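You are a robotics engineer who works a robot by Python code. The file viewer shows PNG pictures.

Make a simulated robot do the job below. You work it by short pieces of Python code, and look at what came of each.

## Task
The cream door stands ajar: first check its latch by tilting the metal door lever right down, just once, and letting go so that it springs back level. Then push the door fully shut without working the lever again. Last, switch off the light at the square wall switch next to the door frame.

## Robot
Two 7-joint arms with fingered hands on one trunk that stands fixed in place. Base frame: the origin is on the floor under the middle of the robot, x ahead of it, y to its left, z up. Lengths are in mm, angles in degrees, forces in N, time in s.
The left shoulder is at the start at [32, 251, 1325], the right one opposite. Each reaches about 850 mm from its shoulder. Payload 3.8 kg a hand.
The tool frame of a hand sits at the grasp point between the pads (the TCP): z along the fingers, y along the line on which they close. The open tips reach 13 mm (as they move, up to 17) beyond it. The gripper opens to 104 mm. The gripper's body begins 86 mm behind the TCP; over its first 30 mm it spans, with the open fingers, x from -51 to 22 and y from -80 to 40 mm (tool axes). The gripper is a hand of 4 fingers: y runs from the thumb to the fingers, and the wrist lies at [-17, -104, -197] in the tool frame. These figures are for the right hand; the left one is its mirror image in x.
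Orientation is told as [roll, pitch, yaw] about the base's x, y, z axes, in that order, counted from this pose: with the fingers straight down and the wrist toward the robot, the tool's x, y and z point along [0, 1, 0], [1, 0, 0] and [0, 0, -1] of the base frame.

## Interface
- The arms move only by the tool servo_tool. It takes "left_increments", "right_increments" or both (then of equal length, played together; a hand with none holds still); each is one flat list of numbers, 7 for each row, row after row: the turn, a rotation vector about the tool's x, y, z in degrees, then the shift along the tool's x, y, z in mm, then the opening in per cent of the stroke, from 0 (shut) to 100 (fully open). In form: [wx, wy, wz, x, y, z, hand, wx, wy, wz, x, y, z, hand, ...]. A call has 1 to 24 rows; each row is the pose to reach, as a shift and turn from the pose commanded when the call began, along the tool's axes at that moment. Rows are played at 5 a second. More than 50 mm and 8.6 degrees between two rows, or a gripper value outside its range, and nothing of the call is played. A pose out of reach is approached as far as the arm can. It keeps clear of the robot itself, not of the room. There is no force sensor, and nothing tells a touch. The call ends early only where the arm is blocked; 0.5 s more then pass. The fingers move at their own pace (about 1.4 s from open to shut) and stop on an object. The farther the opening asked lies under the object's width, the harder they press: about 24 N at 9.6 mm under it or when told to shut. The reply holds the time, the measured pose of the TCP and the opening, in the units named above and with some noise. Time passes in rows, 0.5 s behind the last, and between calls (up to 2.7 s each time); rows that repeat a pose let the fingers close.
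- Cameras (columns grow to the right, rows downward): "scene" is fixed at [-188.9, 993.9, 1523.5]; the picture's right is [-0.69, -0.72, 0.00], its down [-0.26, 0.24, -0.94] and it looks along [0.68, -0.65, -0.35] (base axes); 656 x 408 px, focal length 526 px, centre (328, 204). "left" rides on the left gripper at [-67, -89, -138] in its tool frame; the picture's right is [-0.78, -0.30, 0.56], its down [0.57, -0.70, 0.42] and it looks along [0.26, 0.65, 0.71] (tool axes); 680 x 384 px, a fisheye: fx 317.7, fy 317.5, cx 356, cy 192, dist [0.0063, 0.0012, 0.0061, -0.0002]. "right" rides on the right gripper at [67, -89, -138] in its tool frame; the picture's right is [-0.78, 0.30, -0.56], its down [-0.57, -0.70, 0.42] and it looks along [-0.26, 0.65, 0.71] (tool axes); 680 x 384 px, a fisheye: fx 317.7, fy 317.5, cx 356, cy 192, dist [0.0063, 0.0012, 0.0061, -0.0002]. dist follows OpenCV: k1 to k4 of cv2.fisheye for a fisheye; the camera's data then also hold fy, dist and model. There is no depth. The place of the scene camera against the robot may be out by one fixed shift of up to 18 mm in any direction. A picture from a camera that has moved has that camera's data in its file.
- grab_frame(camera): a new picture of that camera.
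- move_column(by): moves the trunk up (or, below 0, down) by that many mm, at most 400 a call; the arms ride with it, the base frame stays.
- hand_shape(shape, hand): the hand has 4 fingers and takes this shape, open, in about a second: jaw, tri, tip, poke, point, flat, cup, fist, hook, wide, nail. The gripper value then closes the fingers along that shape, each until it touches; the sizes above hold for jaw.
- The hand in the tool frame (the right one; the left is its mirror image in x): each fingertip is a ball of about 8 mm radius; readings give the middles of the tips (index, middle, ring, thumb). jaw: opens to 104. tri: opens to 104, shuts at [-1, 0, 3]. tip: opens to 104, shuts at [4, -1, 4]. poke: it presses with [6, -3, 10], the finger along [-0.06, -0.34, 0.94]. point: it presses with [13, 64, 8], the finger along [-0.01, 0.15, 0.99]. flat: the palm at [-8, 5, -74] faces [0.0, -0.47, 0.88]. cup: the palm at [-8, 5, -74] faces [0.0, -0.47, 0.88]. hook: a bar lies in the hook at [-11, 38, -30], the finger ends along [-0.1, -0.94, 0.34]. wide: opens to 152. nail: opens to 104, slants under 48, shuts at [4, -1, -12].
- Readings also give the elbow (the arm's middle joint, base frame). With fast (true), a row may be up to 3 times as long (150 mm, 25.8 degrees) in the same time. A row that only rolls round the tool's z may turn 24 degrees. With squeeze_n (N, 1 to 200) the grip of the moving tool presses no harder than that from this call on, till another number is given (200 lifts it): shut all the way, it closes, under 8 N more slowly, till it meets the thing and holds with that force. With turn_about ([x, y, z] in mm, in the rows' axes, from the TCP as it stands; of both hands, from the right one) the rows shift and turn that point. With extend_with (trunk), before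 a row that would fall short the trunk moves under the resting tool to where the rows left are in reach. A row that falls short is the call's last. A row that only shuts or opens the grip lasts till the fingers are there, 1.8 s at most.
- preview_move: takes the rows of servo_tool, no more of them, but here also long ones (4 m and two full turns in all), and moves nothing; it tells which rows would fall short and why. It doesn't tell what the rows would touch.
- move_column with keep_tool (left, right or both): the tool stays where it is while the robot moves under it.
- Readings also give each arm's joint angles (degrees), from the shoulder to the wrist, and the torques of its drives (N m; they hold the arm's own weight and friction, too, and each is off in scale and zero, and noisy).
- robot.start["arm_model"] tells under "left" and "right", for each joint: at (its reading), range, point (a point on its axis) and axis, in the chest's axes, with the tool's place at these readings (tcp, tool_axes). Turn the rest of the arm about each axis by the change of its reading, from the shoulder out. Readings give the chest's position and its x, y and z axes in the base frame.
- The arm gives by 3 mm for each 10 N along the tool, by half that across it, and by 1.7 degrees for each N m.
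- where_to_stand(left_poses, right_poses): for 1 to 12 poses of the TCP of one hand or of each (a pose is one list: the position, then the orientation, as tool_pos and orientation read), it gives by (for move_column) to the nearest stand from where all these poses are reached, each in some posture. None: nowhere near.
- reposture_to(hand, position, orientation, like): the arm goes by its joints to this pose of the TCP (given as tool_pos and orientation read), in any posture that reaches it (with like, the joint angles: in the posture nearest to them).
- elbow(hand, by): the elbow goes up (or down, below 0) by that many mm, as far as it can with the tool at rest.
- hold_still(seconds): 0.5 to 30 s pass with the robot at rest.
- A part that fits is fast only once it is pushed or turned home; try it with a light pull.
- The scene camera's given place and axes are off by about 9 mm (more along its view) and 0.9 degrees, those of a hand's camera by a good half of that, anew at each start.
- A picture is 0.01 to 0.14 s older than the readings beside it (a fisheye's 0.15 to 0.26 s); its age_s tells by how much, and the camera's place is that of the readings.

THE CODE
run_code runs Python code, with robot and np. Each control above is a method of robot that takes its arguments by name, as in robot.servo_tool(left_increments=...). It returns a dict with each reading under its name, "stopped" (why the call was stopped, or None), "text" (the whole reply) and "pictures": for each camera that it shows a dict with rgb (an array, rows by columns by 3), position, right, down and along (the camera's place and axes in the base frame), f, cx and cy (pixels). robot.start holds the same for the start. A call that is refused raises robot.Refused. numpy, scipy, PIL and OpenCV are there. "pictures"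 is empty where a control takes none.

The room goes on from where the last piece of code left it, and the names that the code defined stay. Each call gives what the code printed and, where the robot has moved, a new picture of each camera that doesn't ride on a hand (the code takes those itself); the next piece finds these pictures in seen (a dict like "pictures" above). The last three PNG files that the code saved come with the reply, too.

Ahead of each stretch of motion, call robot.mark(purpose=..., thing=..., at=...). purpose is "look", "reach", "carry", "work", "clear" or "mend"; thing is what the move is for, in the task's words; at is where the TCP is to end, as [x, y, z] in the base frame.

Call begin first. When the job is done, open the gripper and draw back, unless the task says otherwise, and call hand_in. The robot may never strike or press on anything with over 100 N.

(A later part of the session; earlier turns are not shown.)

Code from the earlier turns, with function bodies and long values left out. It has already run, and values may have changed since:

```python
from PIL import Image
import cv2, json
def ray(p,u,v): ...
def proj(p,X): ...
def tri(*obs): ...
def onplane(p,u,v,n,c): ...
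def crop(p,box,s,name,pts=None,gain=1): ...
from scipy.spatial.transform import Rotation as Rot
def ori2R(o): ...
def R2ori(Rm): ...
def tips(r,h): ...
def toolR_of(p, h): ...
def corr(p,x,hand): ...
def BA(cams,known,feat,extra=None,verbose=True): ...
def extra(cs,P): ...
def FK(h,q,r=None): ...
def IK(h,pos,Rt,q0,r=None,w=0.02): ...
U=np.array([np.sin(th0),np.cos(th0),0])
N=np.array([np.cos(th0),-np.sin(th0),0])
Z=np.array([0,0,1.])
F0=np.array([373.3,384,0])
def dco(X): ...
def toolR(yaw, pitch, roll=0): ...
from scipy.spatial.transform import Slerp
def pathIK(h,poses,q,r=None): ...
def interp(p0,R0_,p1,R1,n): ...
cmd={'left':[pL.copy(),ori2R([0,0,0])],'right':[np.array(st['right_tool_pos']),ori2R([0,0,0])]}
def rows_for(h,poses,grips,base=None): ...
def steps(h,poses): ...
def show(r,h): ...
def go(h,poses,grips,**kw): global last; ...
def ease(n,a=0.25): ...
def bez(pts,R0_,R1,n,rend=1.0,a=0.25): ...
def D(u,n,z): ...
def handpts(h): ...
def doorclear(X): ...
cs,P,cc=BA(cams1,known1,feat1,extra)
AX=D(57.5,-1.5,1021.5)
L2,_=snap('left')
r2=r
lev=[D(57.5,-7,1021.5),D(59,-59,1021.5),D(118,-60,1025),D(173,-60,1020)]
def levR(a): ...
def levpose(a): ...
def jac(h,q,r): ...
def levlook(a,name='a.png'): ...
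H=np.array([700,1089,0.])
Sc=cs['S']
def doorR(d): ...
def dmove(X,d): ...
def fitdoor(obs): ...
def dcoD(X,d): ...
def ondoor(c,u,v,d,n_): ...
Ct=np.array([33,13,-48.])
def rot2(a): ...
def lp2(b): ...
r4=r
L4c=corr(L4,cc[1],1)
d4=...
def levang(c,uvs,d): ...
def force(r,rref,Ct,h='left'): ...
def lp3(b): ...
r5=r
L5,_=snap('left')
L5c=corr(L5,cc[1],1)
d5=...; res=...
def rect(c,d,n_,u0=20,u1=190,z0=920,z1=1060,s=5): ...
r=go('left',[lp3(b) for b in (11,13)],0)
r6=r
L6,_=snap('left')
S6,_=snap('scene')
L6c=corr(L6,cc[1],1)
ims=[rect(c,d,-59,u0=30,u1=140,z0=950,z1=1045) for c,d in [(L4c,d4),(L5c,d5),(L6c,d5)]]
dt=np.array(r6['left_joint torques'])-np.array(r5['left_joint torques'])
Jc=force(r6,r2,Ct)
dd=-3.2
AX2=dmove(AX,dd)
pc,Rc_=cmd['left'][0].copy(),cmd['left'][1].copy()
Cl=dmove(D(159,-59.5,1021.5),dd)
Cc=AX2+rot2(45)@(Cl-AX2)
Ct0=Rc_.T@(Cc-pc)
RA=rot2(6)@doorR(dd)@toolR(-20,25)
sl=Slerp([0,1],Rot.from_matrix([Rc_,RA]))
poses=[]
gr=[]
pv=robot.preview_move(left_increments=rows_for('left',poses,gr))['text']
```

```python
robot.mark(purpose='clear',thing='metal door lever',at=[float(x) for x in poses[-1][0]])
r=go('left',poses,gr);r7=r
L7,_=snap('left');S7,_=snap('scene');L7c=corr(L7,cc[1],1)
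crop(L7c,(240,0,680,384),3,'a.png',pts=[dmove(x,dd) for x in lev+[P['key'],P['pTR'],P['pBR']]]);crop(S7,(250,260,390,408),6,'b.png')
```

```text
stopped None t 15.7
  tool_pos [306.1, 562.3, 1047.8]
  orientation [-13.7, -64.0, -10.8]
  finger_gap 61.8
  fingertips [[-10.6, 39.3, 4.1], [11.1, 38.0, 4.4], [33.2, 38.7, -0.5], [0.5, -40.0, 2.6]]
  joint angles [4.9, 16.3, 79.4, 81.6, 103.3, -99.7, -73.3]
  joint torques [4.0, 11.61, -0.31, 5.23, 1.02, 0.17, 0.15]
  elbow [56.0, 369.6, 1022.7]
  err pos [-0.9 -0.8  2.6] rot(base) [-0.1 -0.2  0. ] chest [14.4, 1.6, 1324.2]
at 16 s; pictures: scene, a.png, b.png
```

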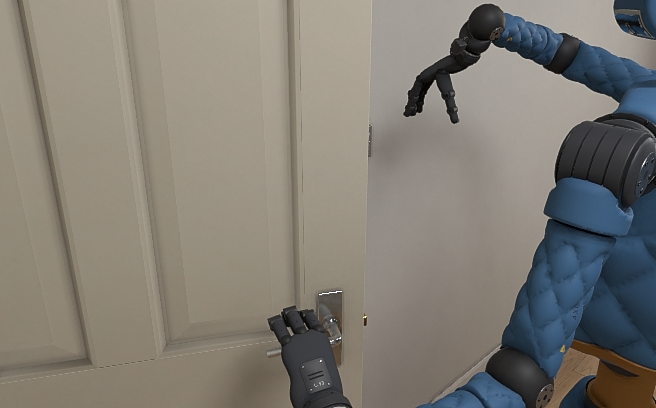

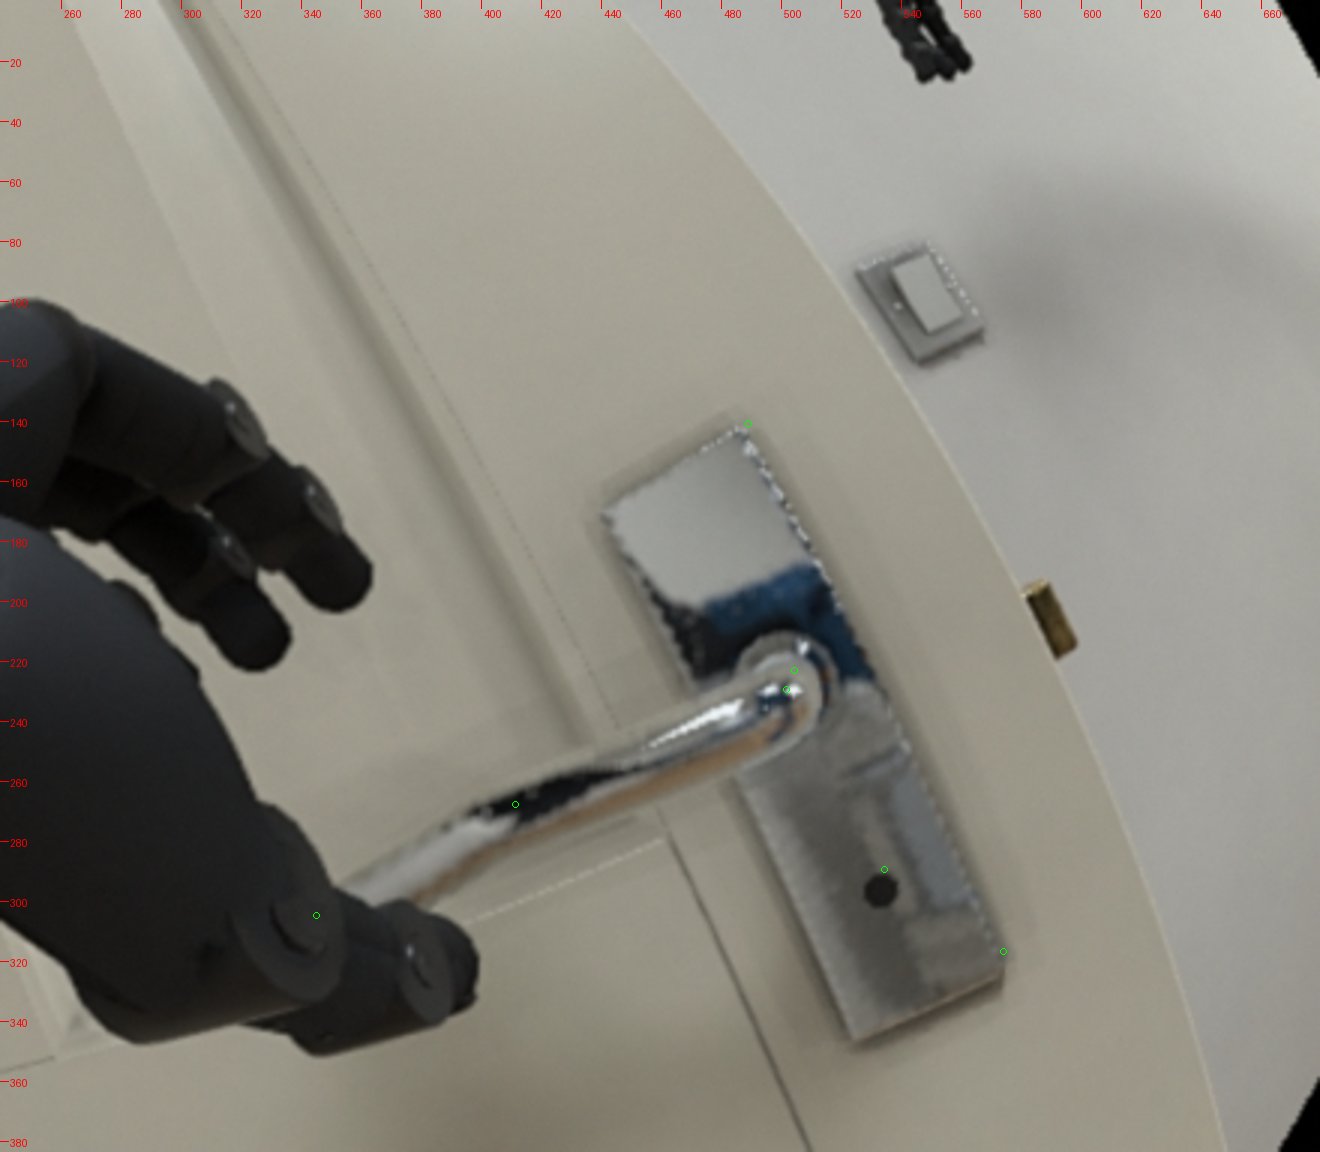

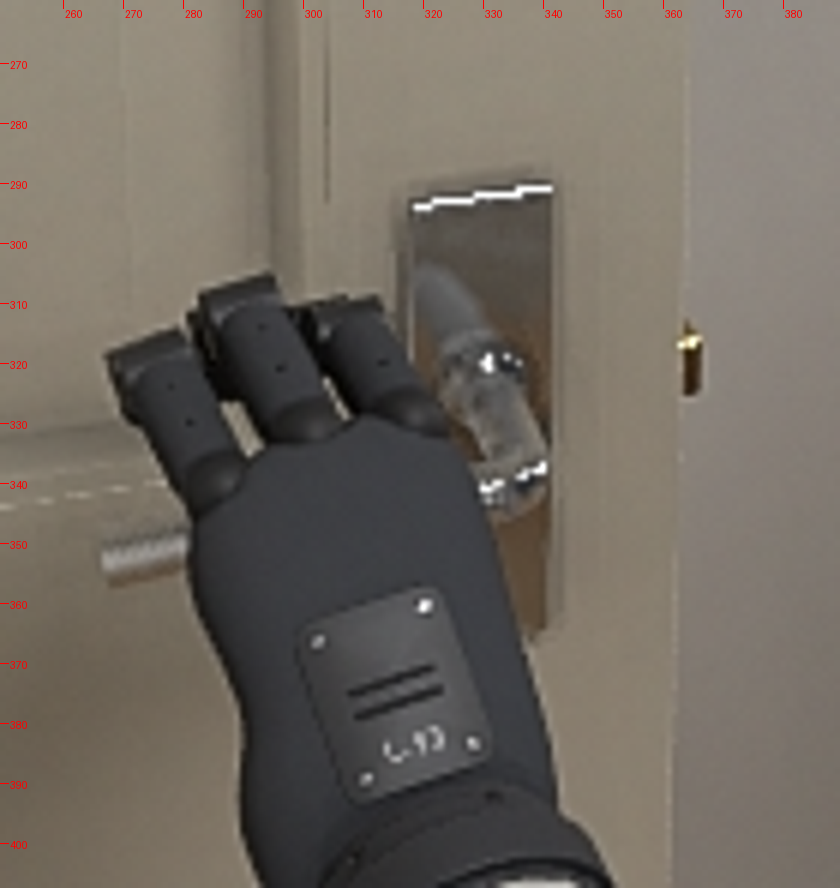

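```python
d7,res=fitdoor([(L7c,'key',533,296),(L7c,'pTR',487,142),(L7c,'pTL',441,170),(L7c,'pBR',573.5,323),(Sc,'pTR',341.7,290.5),(Sc,'pTL',318,294)]);print(d7,res)
print(levang(L7c,[(490,237),(450,254.5),(412,270)],d7)[0],'tip',ondoor(Sc,266.5,353,d7,-61))
def pushpose(d,n_=-12.5):
    s=np.clip((d-d7)/(25.2-d7),0,1)
    return (dmove(D(68,n_,1165),d),toolR(-20*(1-s)-1*s,22*(1-s)+6*s))
pp=pushpose(d7,-24)
reach=bez([cmd['left'][0],dmove(D(105,-92,1130),d7),pp[0]],cmd['left'][1],pp[1],7,a=0.3)
gr1=[52,42,30,18,8,2,0]
for (p,Rt),g in zip(reach,gr1): print(p,dcoD(p+Rt@np.array([-9,6+g*0.54,3.5]),d7),dcoD(p+Rt@np.array([0,-6-g*0.54,2]),d7))
ds=d7-0.9+(22.6-d7+0.9)*ease(20,0.25)
push=[pushpose(d) for d in ds]
print(steps('left',reach+push),np.diff(ds)*12.4)
q=np.array(r7['left_joint angles'])
for p,Rt in (reach+push+[pushpose(26.5)])[::3]:
    q,e=IK('left',p,Rt,q,r7);print(p,q,round(e,1),FK('left',q,r7)[2][3])
print(robot.preview_move(left_increments=rows_for('left',reach+push[::2]+[pushpose(26.5)],0))['text'])
```

```text
-3.9910571088631204 [ 2.3 -3.2  1.  -4.1  2.  -5.7  2.8 -1.7 -0.9  0.3  0.1 -0.5]
0.7 tip [ 173.3  -61.  1021.8]
[ 305.9  560.8 1054.9] [ 119.6  -72.7 1084.9] [ 119.3 -103.4 1023.4]
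[ 304.7  553.7 1077.9] [ 111.7  -72.7 1103.1] [ 113.5  -98.5 1051.1]
[ 306.5  541.3 1104.7] [ 100.7  -67.8 1124. ] [ 104.7  -88.  1083.6]
[ 312.4  524.8 1128.5] [  88.3  -57.3 1141.9] [  94.2  -72.1 1113.3]
[ 322.2  505.  1148.1] [  75.2  -41.1 1156.4] [  82.3  -51.7 1137.8]
[ 332.5  487.2 1160.6] [  64.4  -24.6 1165.9] [  72.2  -32.7 1153.3]
[ 337.2  479.5 1165. ] [  60.   -17.1 1169.3] [  67.9  -24.4 1158.7]
(np.float64(29.6), np.float64(1.5)) [ 8.5 12.8 17.  21.3 21.3 21.3 21.3 21.3 21.3 21.3 21.3 21.3 21.3 21.3
 21.3 17.  12.8  8.5  4.3]
[ 305.9  560.8 1054.9] [  5.1  16.2  79.3  82.9 103.2 -99.3 -72.6] 0.0 [  54.4  368.3 1023.6]
[ 312.4  524.8 1128.5] [  6.7  11.   79.2 102.5 103.9 -94.6 -61.3] 0.0 [  64.   340.8 1015.2]
[ 337.2  479.5 1165. ] [  9.6   5.1  75.6 115.2 100.3 -89.9 -56.9] 0.0 [  82.   307.9 1009.8]
[ 359.8  466.9 1165. ] [ 11.4   2.6  72.7 116.3  97.  -87.6 -58.1] 0.0 [  94.   293.4 1009.6]
[ 413.2  440.5 1165. ] [ 16.   -4.   66.7 117.2  89.6 -81.5 -63. ] 0.0 [ 122.3  255.  1013.7]
[ 472.6  417.4 1165. ] [ 21.1  -9.9  61.1 114.2  83.1 -74.7 -70.4] 0.0 [ 151.6  220.8 1025.2]
[ 533.9  399.7 1165. ] [ 26.7 -13.9  57.3 107.2  79.5 -67.6 -79.9] 0.0 [ 180.6  197.5 1042. ]
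[ 596.5  387.5 1165. ] [ 33.2 -15.6  55.7  96.5  79.6 -60.8 -91.7] 0.0 [ 211.1  187.4 1062.6]
[ 647.2  381.9 1165. ] [  39.3  -15.2   56.2   85.    82.6  -56.5 -103.4] 0.0 [ 238.   189.8 1082.6]
[ 708.2  380.  1165. ] [  47.9  -11.7   58.8   66.9   87.9  -53.7 -119.3] 0.0 [ 273.5  210.1 1113.2]
every row is in reach
left fingertips at the last pose, as now bent (base frame): [[716.0, 370.0, 1205.0], [717.0, 391.0, 1204.0], [713.0, 413.0, 1205.0], [707.0, 380.0, 1126.0]]
at 16 s; pictures: scene
```

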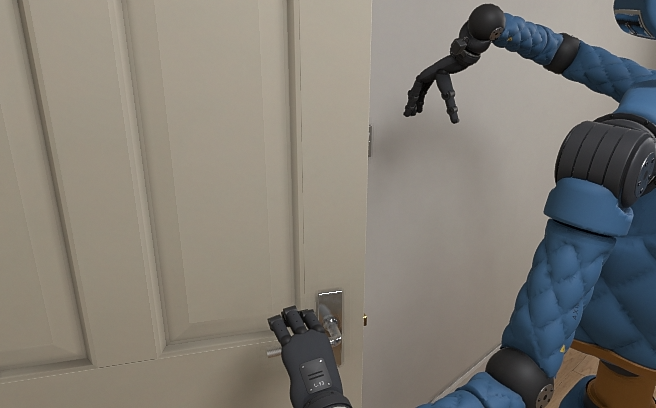

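```python
def pushpose(d,n_=-12.5):
    s=np.clip((d-d7)/(25.2-d7),0,1)
    return (dmove(D(66,n_,1165),d),toolR(-25*(1-s)-7*s,22*(1-s)+6*s))
pp=pushpose(d7,-24)
reach=bez([cmd['left'][0],dmove(D(105,-92,1130),d7),pp[0]],cmd['left'][1],pp[1],7,a=0.3)
robot.mark(purpose='reach',thing='cream door',at=[float(x) for x in pp[0]])
r=go('left',reach,gr1)
if not r['stopped']:
    push=[pushpose(d) for d in ds]
    robot.mark(purpose='work',thing='cream door',at=[float(x) for x in pushpose(25.2)[0]])
    r=go('left',push,0);r8=r
L8,_=snap('left');R8,_=snap('right');S8,_=snap('scene')
crop(L8,(0,0,680,384),2,'a.png');crop(R8,(0,0,680,384),2,'b.png');crop(S8,(180,60,420,330),4,'c.png')
```

```text
stopped None t 17.6
  tool_pos [335.9, 477.9, 1167.2]
  orientation [0.0, -67.9, -25.0]
  finger_gap 0.0
  fingertips [[-6.8, 4.4, 4.8], [11.1, 4.4, 4.3], [30.1, 5.4, 1.2], [-0.2, -11.0, 2.5]]
  joint angles [8.8, 8.2, 74.2, 112.5, 103.8, -92.1, -56.1]
  joint torques [5.27, 9.15, -1.19, 4.66, 0.92, 0.53, 0.15]
  elbow [78.9, 323.0, 1011.9]
  err pos [-0.4  0.1  2.2] rot(base) [ 0.   0.1 -0. ] chest [14.4, 1.3, 1324.2]
stopped None t 22.0
  tool_pos [660.8, 378.8, 1166.7]
  orientation [-1.7, -82.4, -6.9]
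  finger_gap 0.0
  fingertips [[-6.6, 2.7, 4.2], [10.1, 1.6, 3.4], [30.1, 5.4, 1.2], [1.2, -2.8, 1.1]]
  joint angles [27.3, 3.5, 28.4, 80.3, 110.5, -38.4, -104.8]
  joint torques [14.6, 4.68, -1.18, 6.19, 0.56, -0.31, 0.2]
  elbow [193.9, 282.4, 1044.8]
  err pos [ 1.  -0.3  1.7] rot(base) [-0.2  0.2  0. ] chest [16.7, 0.8, 1324.4]
at 22 s; pictures: scene, a.png, b.png, c.png
```

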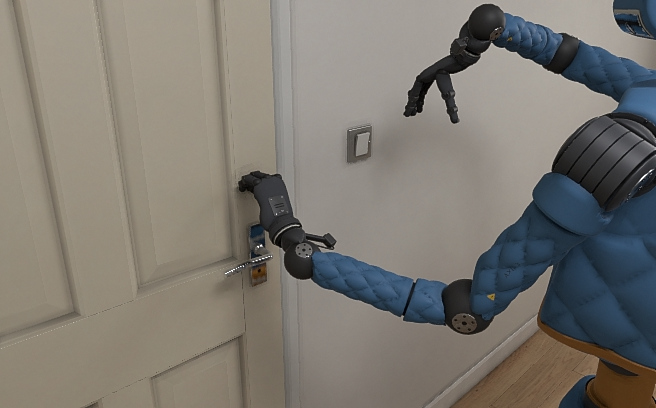

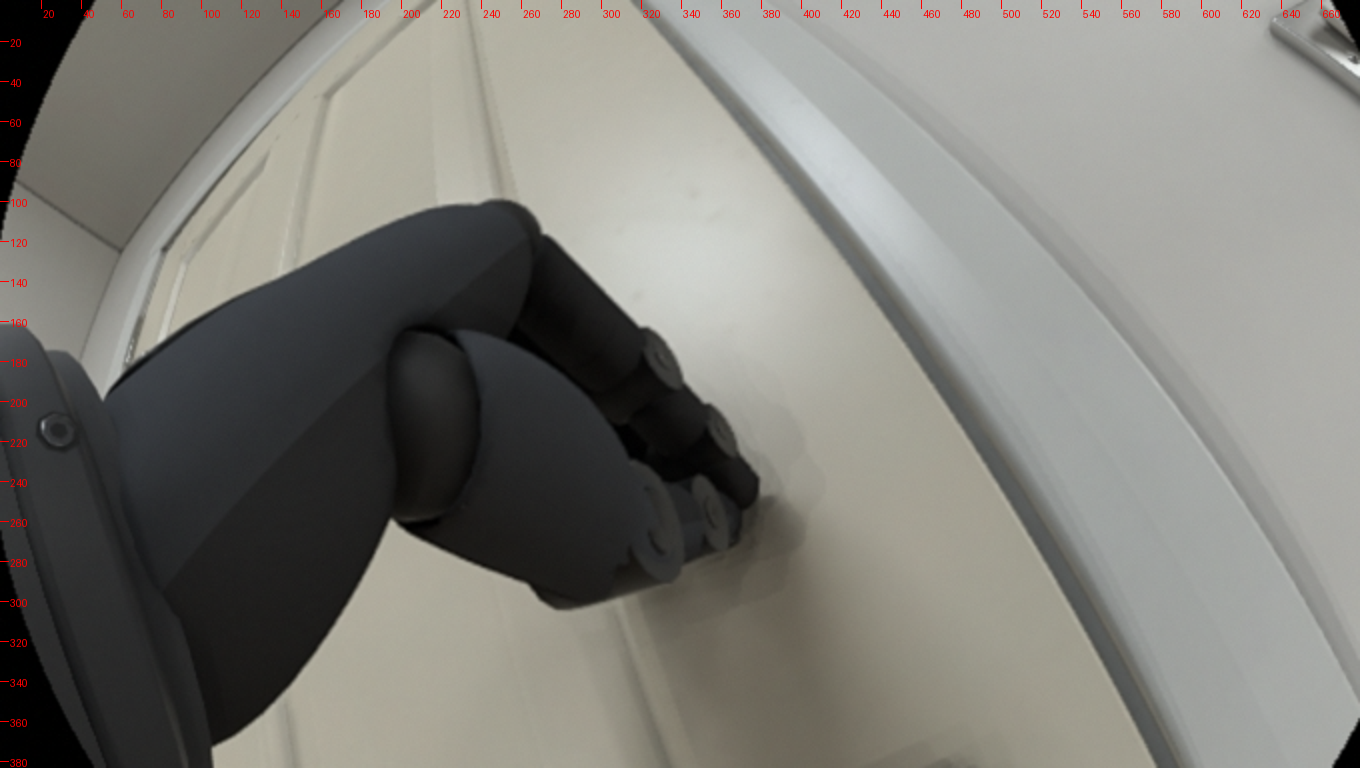

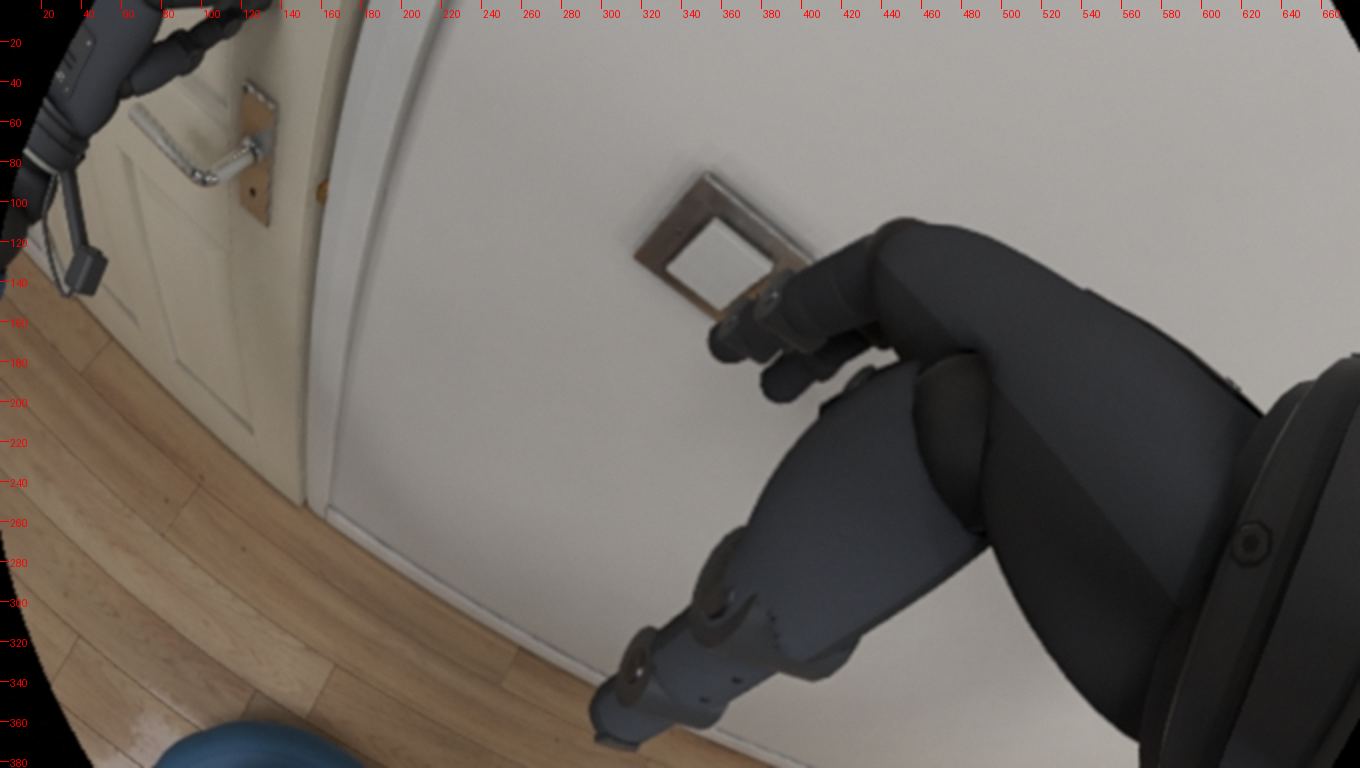

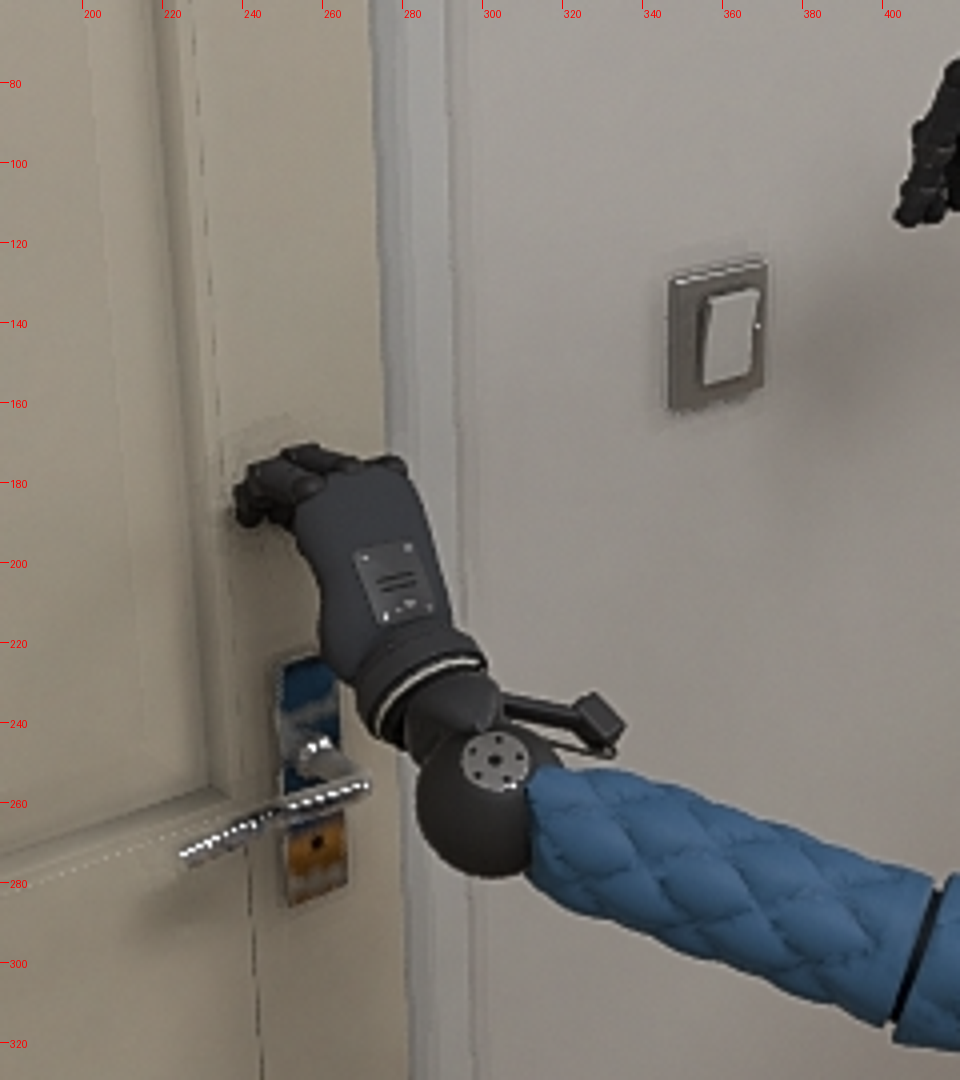

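```python
push2=[pushpose(d) for d in (23.1,23.7,24.3,24.8,25.2,25.5)]
print([p for p,_ in push2])
robot.mark(purpose='work',thing='cream door',at=[float(x) for x in push2[-1][0]])
r=go('left',push2,0);r9=r
dt=np.array(r9['left_joint torques'])-np.array(r8['left_joint torques']);Jc=force(r9,r2,np.array([0,0,10.]));print(dt,np.linalg.lstsq(Jc.T,dt,rcond=None)[0])
L9,_=snap('left');R9,_=snap('right');S9,_=snap('scene')
crop(L9,(0,0,680,384),2,'a.png');crop(R9,(40,0,240,280),4,'b.png');crop(S9,(180,60,420,330),4,'c.png')
```

```text
[array([ 666. ,  378.8, 1165. ]), array([ 673.5,  378.4, 1165. ]), array([ 680.9,  378.2, 1165. ]), array([ 687.1,  378.1, 1165. ]), array([ 692.1,  378. , 1165. ]), array([ 695.8,  378. , 1165. ])]
stopped None t 24.1
  tool_pos [680.4, 377.8, 1168.7]
  orientation [0.1, -84.3, -7.3]
  finger_gap 0.0
  fingertips [[-7.4, 0.7, 3.5], [10.8, -0.3, 1.6], [30.2, 2.3, -1.3], [2.2, -4.5, 2.0]]
  joint angles [33.0, 1.5, 31.3, 71.9, 112.7, -41.0, -113.6]
  joint torques [21.75, 3.32, -5.1, 3.08, -1.16, 3.08, -0.44]
  elbow [219.3, 273.8, 1060.8]
  err pos [-15.4  -0.2   3.7] rot(base) [-0.  -0.3 -0.2] chest [7.2, -0.0, 1324.1]
[ 7.2 -1.4 -3.9 -3.1 -1.7  3.4 -0.6] [38.7  1.5  2.2]
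at 24 s; pictures: scene, a.png, b.png, c.png
```

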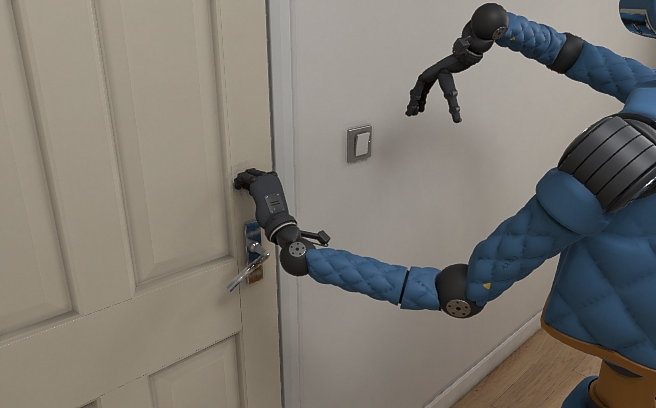

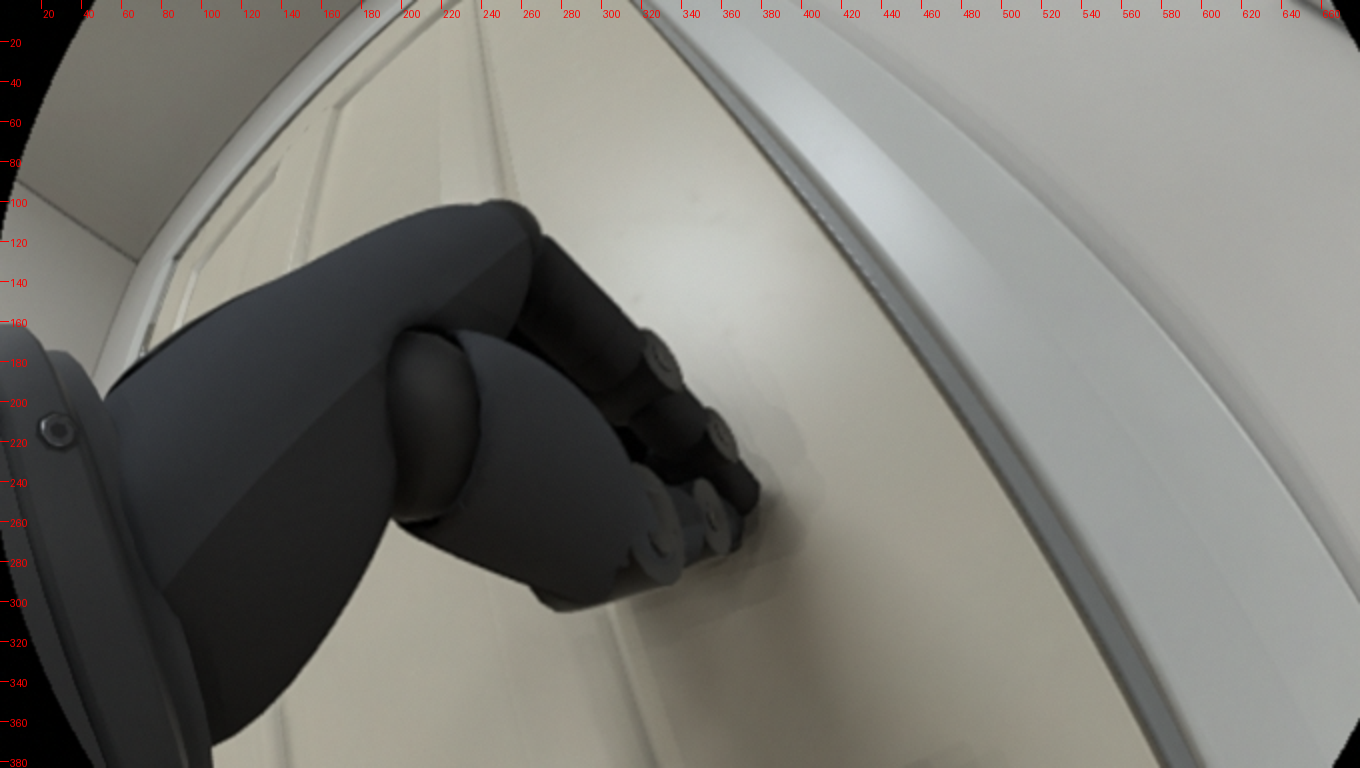

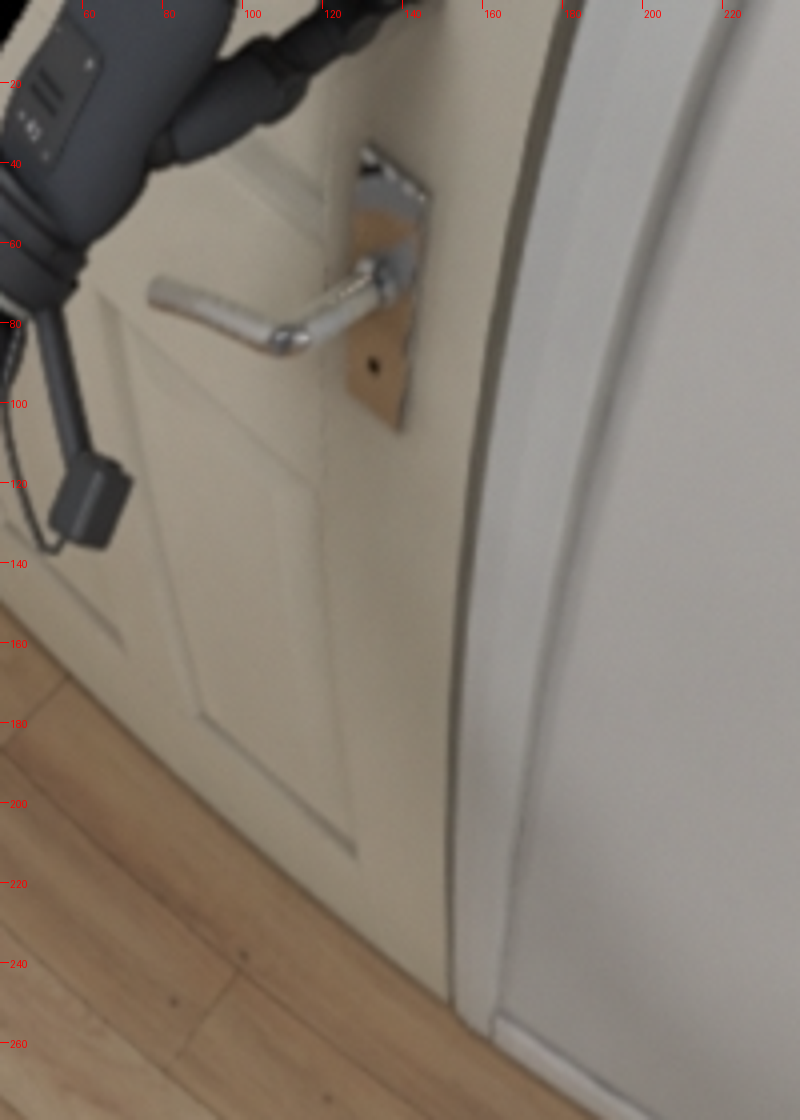

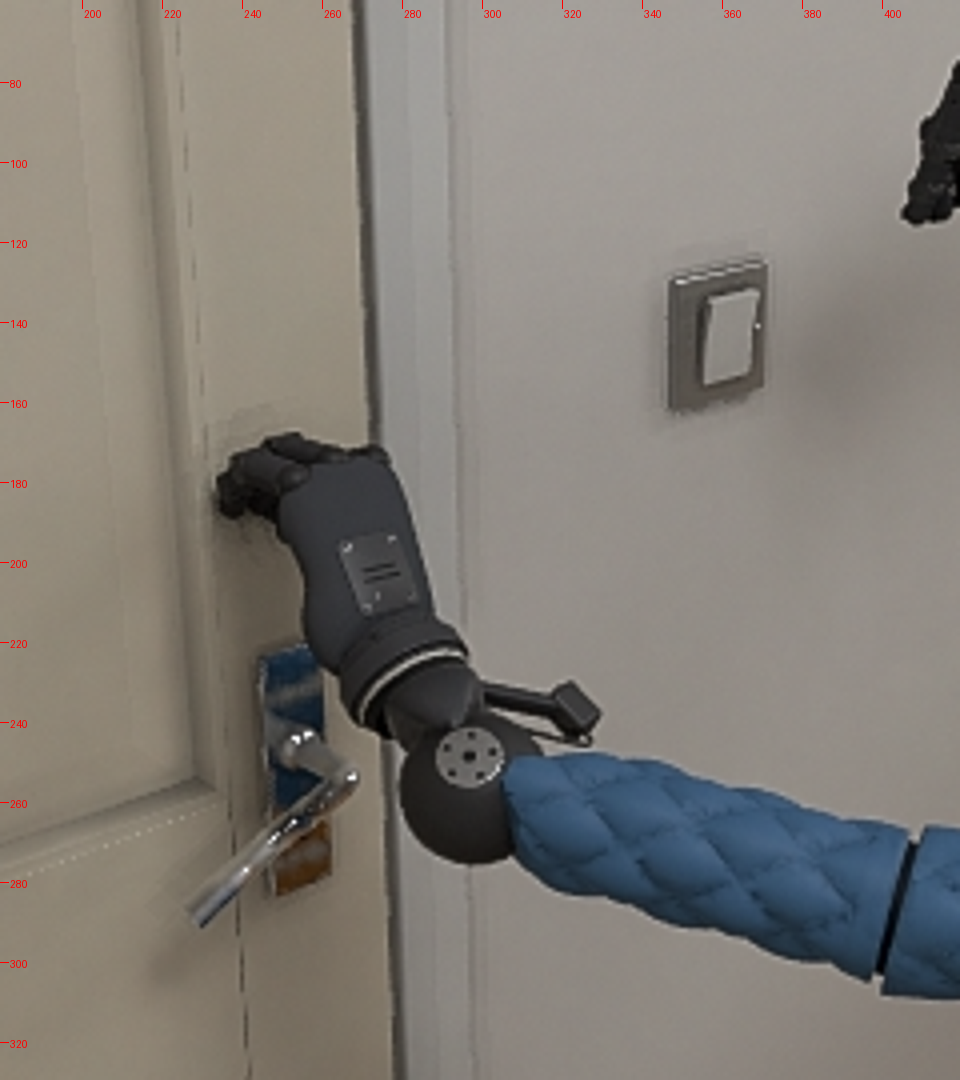

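```python
R9c=corr(R9,cc[2],1)
d9,res=fitdoor([(R9c,'key',132.5,90.5),(R9c,'pTR',146,48.5),(R9c,'pTL',131,36),(R9c,'pBR',139.5,107),(Sc,'pTR',259.5,220.5),(Sc,'pTL',245,224),(Sc,'pBR',261.5,278.5)]);print(d9,res)
print('lever',levang(Sc,[(265,254.5),(249.5,268)],d9), 'face',dmove(D(66,-1.5,1165),d9), tips(r9,'left'))
p,Rt=cmd['left']
push3=[(p+np.array([dx,0,0]),Rt) for dx in (2,4,5.5,7)]
robot.mark(purpose='work',thing='cream door',at=[float(x) for x in push3[-1][0]])
r=go('left',push3,0);r10=r
dt=np.array(r['left_joint torques'])-np.array(r8['left_joint torques']);Jc=force(r,r2,np.array([0,0,10.]));print(dt,np.linalg.lstsq(Jc.T,dt,rcond=None)[0])
L10,_=snap('left');R10,_=snap('right');S10,_=snap('scene')
crop(L10,(0,0,680,384),2,'a.png');crop(R10,(40,0,240,280),4,'b.png');crop(S10,(180,60,420,330),4,'c.png')
```

```text
23.936908320264823 [ 2.   1.2  1.5  1.2  1.6  1.2  2.   2.1  1.6 -1.   1.5 -0.1  2.7 -0.1]
lever (np.float64(27.0), array([[  69.7,  -59. , 1023.8],
       [ 111.1,  -59. , 1006. ]])) face [ 687.4  378.1 1165. ] [[ 683.   370.  1169. ]
 [ 683.3  388.3 1168.2]
 [ 683.1  407.9 1171.1]
 [ 682.2  379.8 1164. ]]
stopped None t 25.2
  tool_pos [690.9, 377.4, 1169.1]
  orientation [0.9, -84.4, -7.9]
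  finger_gap 0.0
  fingertips [[-7.4, 0.7, 3.5], [10.8, -0.3, 1.6], [30.2, 2.3, -1.3], [2.4, -3.8, 2.4]]
  joint angles [34.8, 1.5, 31.5, 69.4, 112.8, -41.3, -115.2]
  joint torques [20.18, 1.99, -4.36, 3.1, -0.86, 2.24, -0.19]
  elbow [228.1, 273.6, 1067.0]
  err pos [-11.9  -0.6   4.1] rot(base) [ 0.  -0.4 -0. ] chest [9.1, 0.8, 1325.4]
[ 5.6 -2.7 -3.2 -3.1 -1.4  2.6 -0.4] [32.4 -0.3  1. ]
at 25 s; pictures: scene, a.png, b.png, c.png
```

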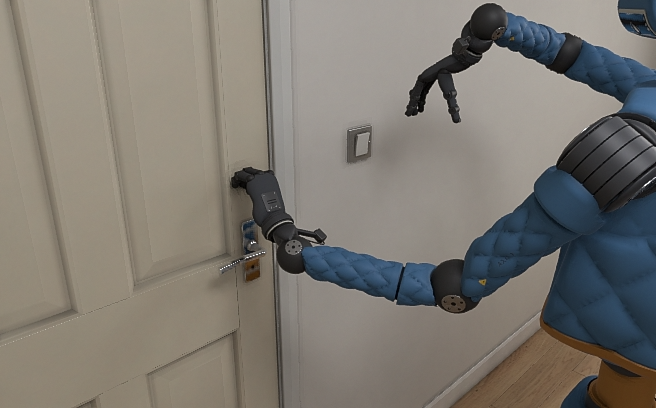

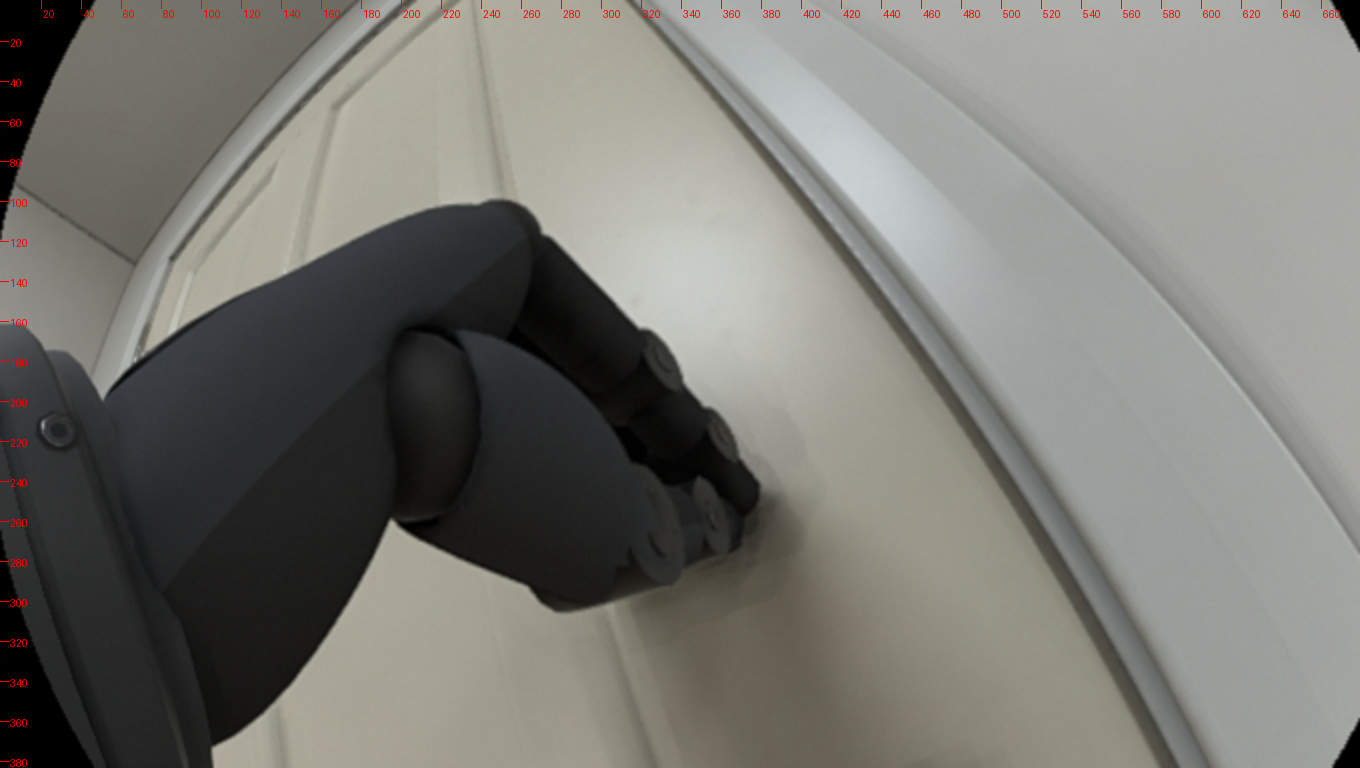

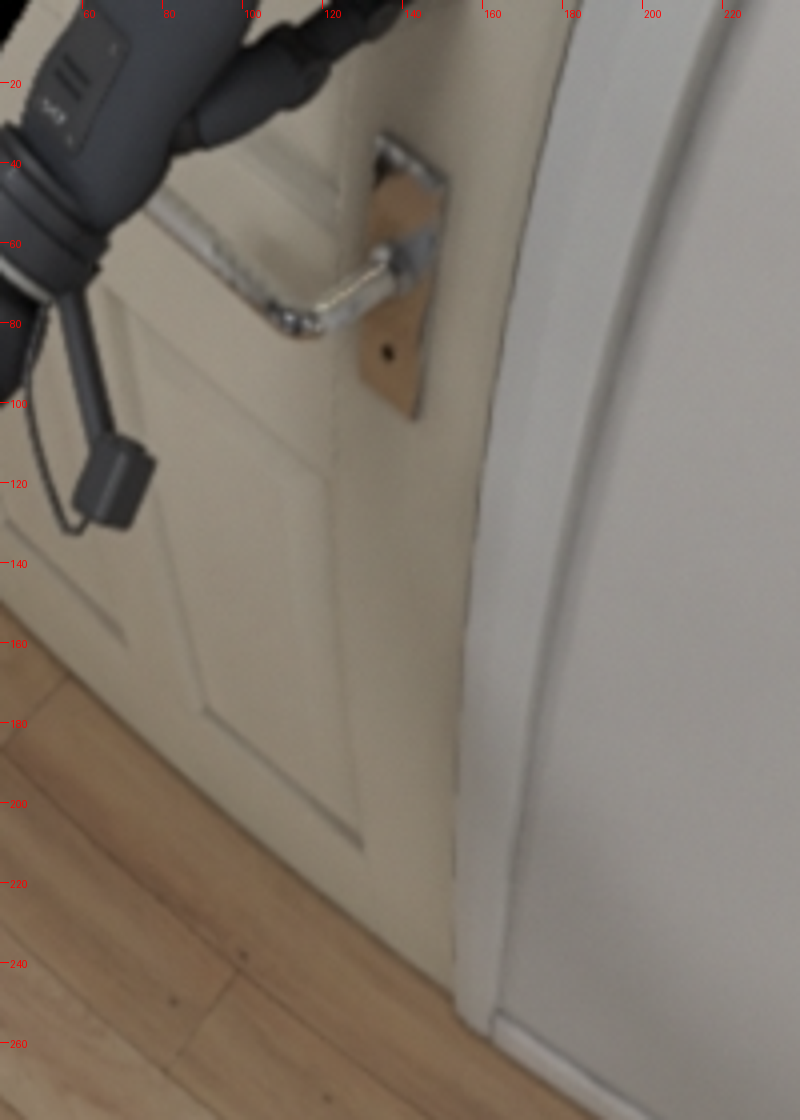

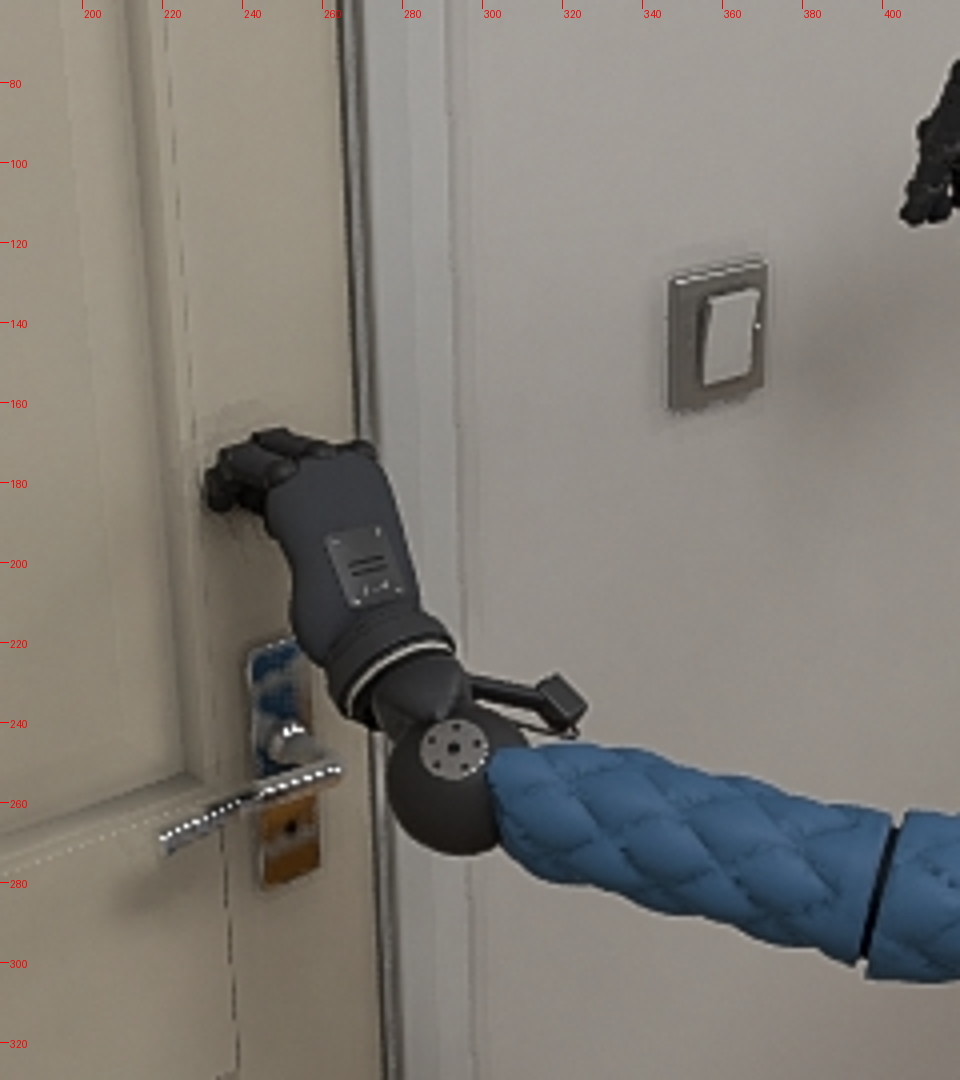

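```python
p,Rt=cmd['left']
pe=np.array([500,385,1160.]);Re=toolR(-7,15)
back=bez([p,pe],Rt,Re,9,a=0.35);gb=[0,0,10,26,42,58,74,90,100]
print(steps('left',back))
robot.mark(purpose='clear',thing='cream door',at=[float(x) for x in pe])
r=go('left',back,gb);r11=r
R11,_=snap('right');S11,_=snap('scene');L11,_=snap('left')
Image.fromarray(np.hstack([np.array(Image.fromarray(x['rgb'][150:330,200:320]).resize((600,900),Image.BICUBIC)) for x in (S10,S11)])).save('a.png')
crop(L11,(0,0,680,384),2,'b.png')
print(r['right_tool_pos'],r['right_orientation'],r['right_joint angles'],cmd['right'][0])
PK=np.array([6,-3,10.]);SW=np.array([680.6,22.5,1212])
for yaw,pitch,roll in [(0,0,0),(10,5,0),(10,5,-30),(10,5,30),(5,10,-20)]:
    Rs=toolR(yaw,pitch,roll);pre=SW-[45,0,0]-Rs@PK
    ps=bez([cmd['right'][0],[560,15,1225],pre],cmd['right'][1],Rs,14)
    q=np.array(r['right_joint angles']);mx=0
    for p_,R_ in ps+[(SW-Rs@PK,Rs)]:
        q,e=IK('right',p_,R_,q,r);mx=max(mx,e)
    print(yaw,pitch,roll,q,round(mx,1),FK('right',q,r)[2][[3,5]],steps('right',ps),robot.preview_move(right_increments=rows_for('right',ps+[(SW-Rs@PK,Rs)],100))['text'].split('\n')[0])
```

```text
(np.float64(31.4), np.float64(1.4))
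stopped None t 27.5
  tool_pos [499.8, 384.3, 1160.8]
  orientation [-0.2, -75.3, -6.6]
  finger_gap 55.2
  fingertips [[-9.5, 37.7, 4.1], [10.7, 38.0, 4.1], [32.6, 35.9, 1.1], [0.1, -38.8, 3.0]]
  joint angles [-8.1, 18.0, 22.0, 117.4, 113.3, -16.3, -84.4]
  joint torques [6.34, 6.18, 2.37, 5.52, 0.33, 0.03, 0.16]
  elbow [8.3, 359.9, 1018.8]
  err pos [-0.2 -0.7  0.8] rot(base) [-0.1 -0.3  0.2] chest [14.8, 0.9, 1323.5]
[481.4, 18.3, 1296.2] [-0.1, 0.2, 0.2] [108.1, 11.6, -78.1, 96.5, -109.5, 99.3, -98.9] [ 481.8   19.1 1295.6]
0 0 0 [ 105.8  -18.1 -144.    71.9 -161.    98.   -37.6] 59.4 [[ 329.7 -134.6 1373.6]
 [ 446.1   55.9 1174.5]] (np.float64(15.0), np.float64(8.1)) right hand would fall short: row 11, 12, 13, 14, 15 (row 11: joint 3, 5 at its end (1 is at the shoulder); short by 9.0 mm and 5.0 degrees; another posture of the arm reaches the last pose; with extend_with the robot looks for a place from which the rows are in reach)
10 5 0 [ 110.9  -15.3 -144.    79.  -161.    91.3  -33.7] 68.1 [[ 329.3 -149.6 1401.3]
 [ 441.5   35.6 1195.1]] (np.float64(15.1), np.float64(7.7)) right hand would fall short: row 10, 11, 12, 13, 14, 15 (row 10: joint 3, 5 at its end (1 is at the shoulder); short by 7.0 mm and 3.0 degrees; another posture of the arm reaches the last pose; with extend_with the robot looks for a place from which the rows are in reach)
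10 5 -30 [ 118.9  -14.  -144.    85.  -161.    77.2  -62.8] 95.2 [[ 317.5 -156.2 1442.9]
 [ 436.5   24.9 1236.8]] (np.float64(15.0), np.float64(8.3)) right hand would fall short: row 9, 10, 11, 12, 13, 14, 15 (row 9: joint 3, 5 at its end (1 is at the shoulder); short by 6.0 mm and 3.0 degrees; another posture of the arm reaches the last pose; with extend_with the robot looks for a place from which the rows are in reach)
10 5 30 [ 103.3  -16.1 -144.    71.  -161.    97.1   -7.9] 27.7 [[ 335.5 -145.3 1361.3]
 [ 453.5   42.9 1161.1]] (np.float64(15.2), np.float64(7.8)) right hand would fall short: row 13, 14, 15 (row 13: joint 3, 5 at its end (1 is at the shoulder); short by 8.0 mm and 4.0 degrees; another posture of the arm reaches the last pose; with extend_with the robot looks for a place from which the rows are in reach)
5 10 -20 [ 116.4  -13.9 -144.    83.3 -161.    81.2  -54.3] 68.1 [[ 322.6 -156.8 1430.4]
 [ 439.9   25.3 1224.2]] (np.float64(15.0), np.float64(7.4)) right hand would fall short: row 10, 11, 12, 13, 14, 15 (row 10: joint 3, 5 at its end (1 is at the shoulder); short by 5.0 mm and 3.0 degrees; another posture of the arm reaches the last pose; with extend_with the robot looks for a place from which the rows are in reach)
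at 28 s; pictures: scene, a.png, b.png
```

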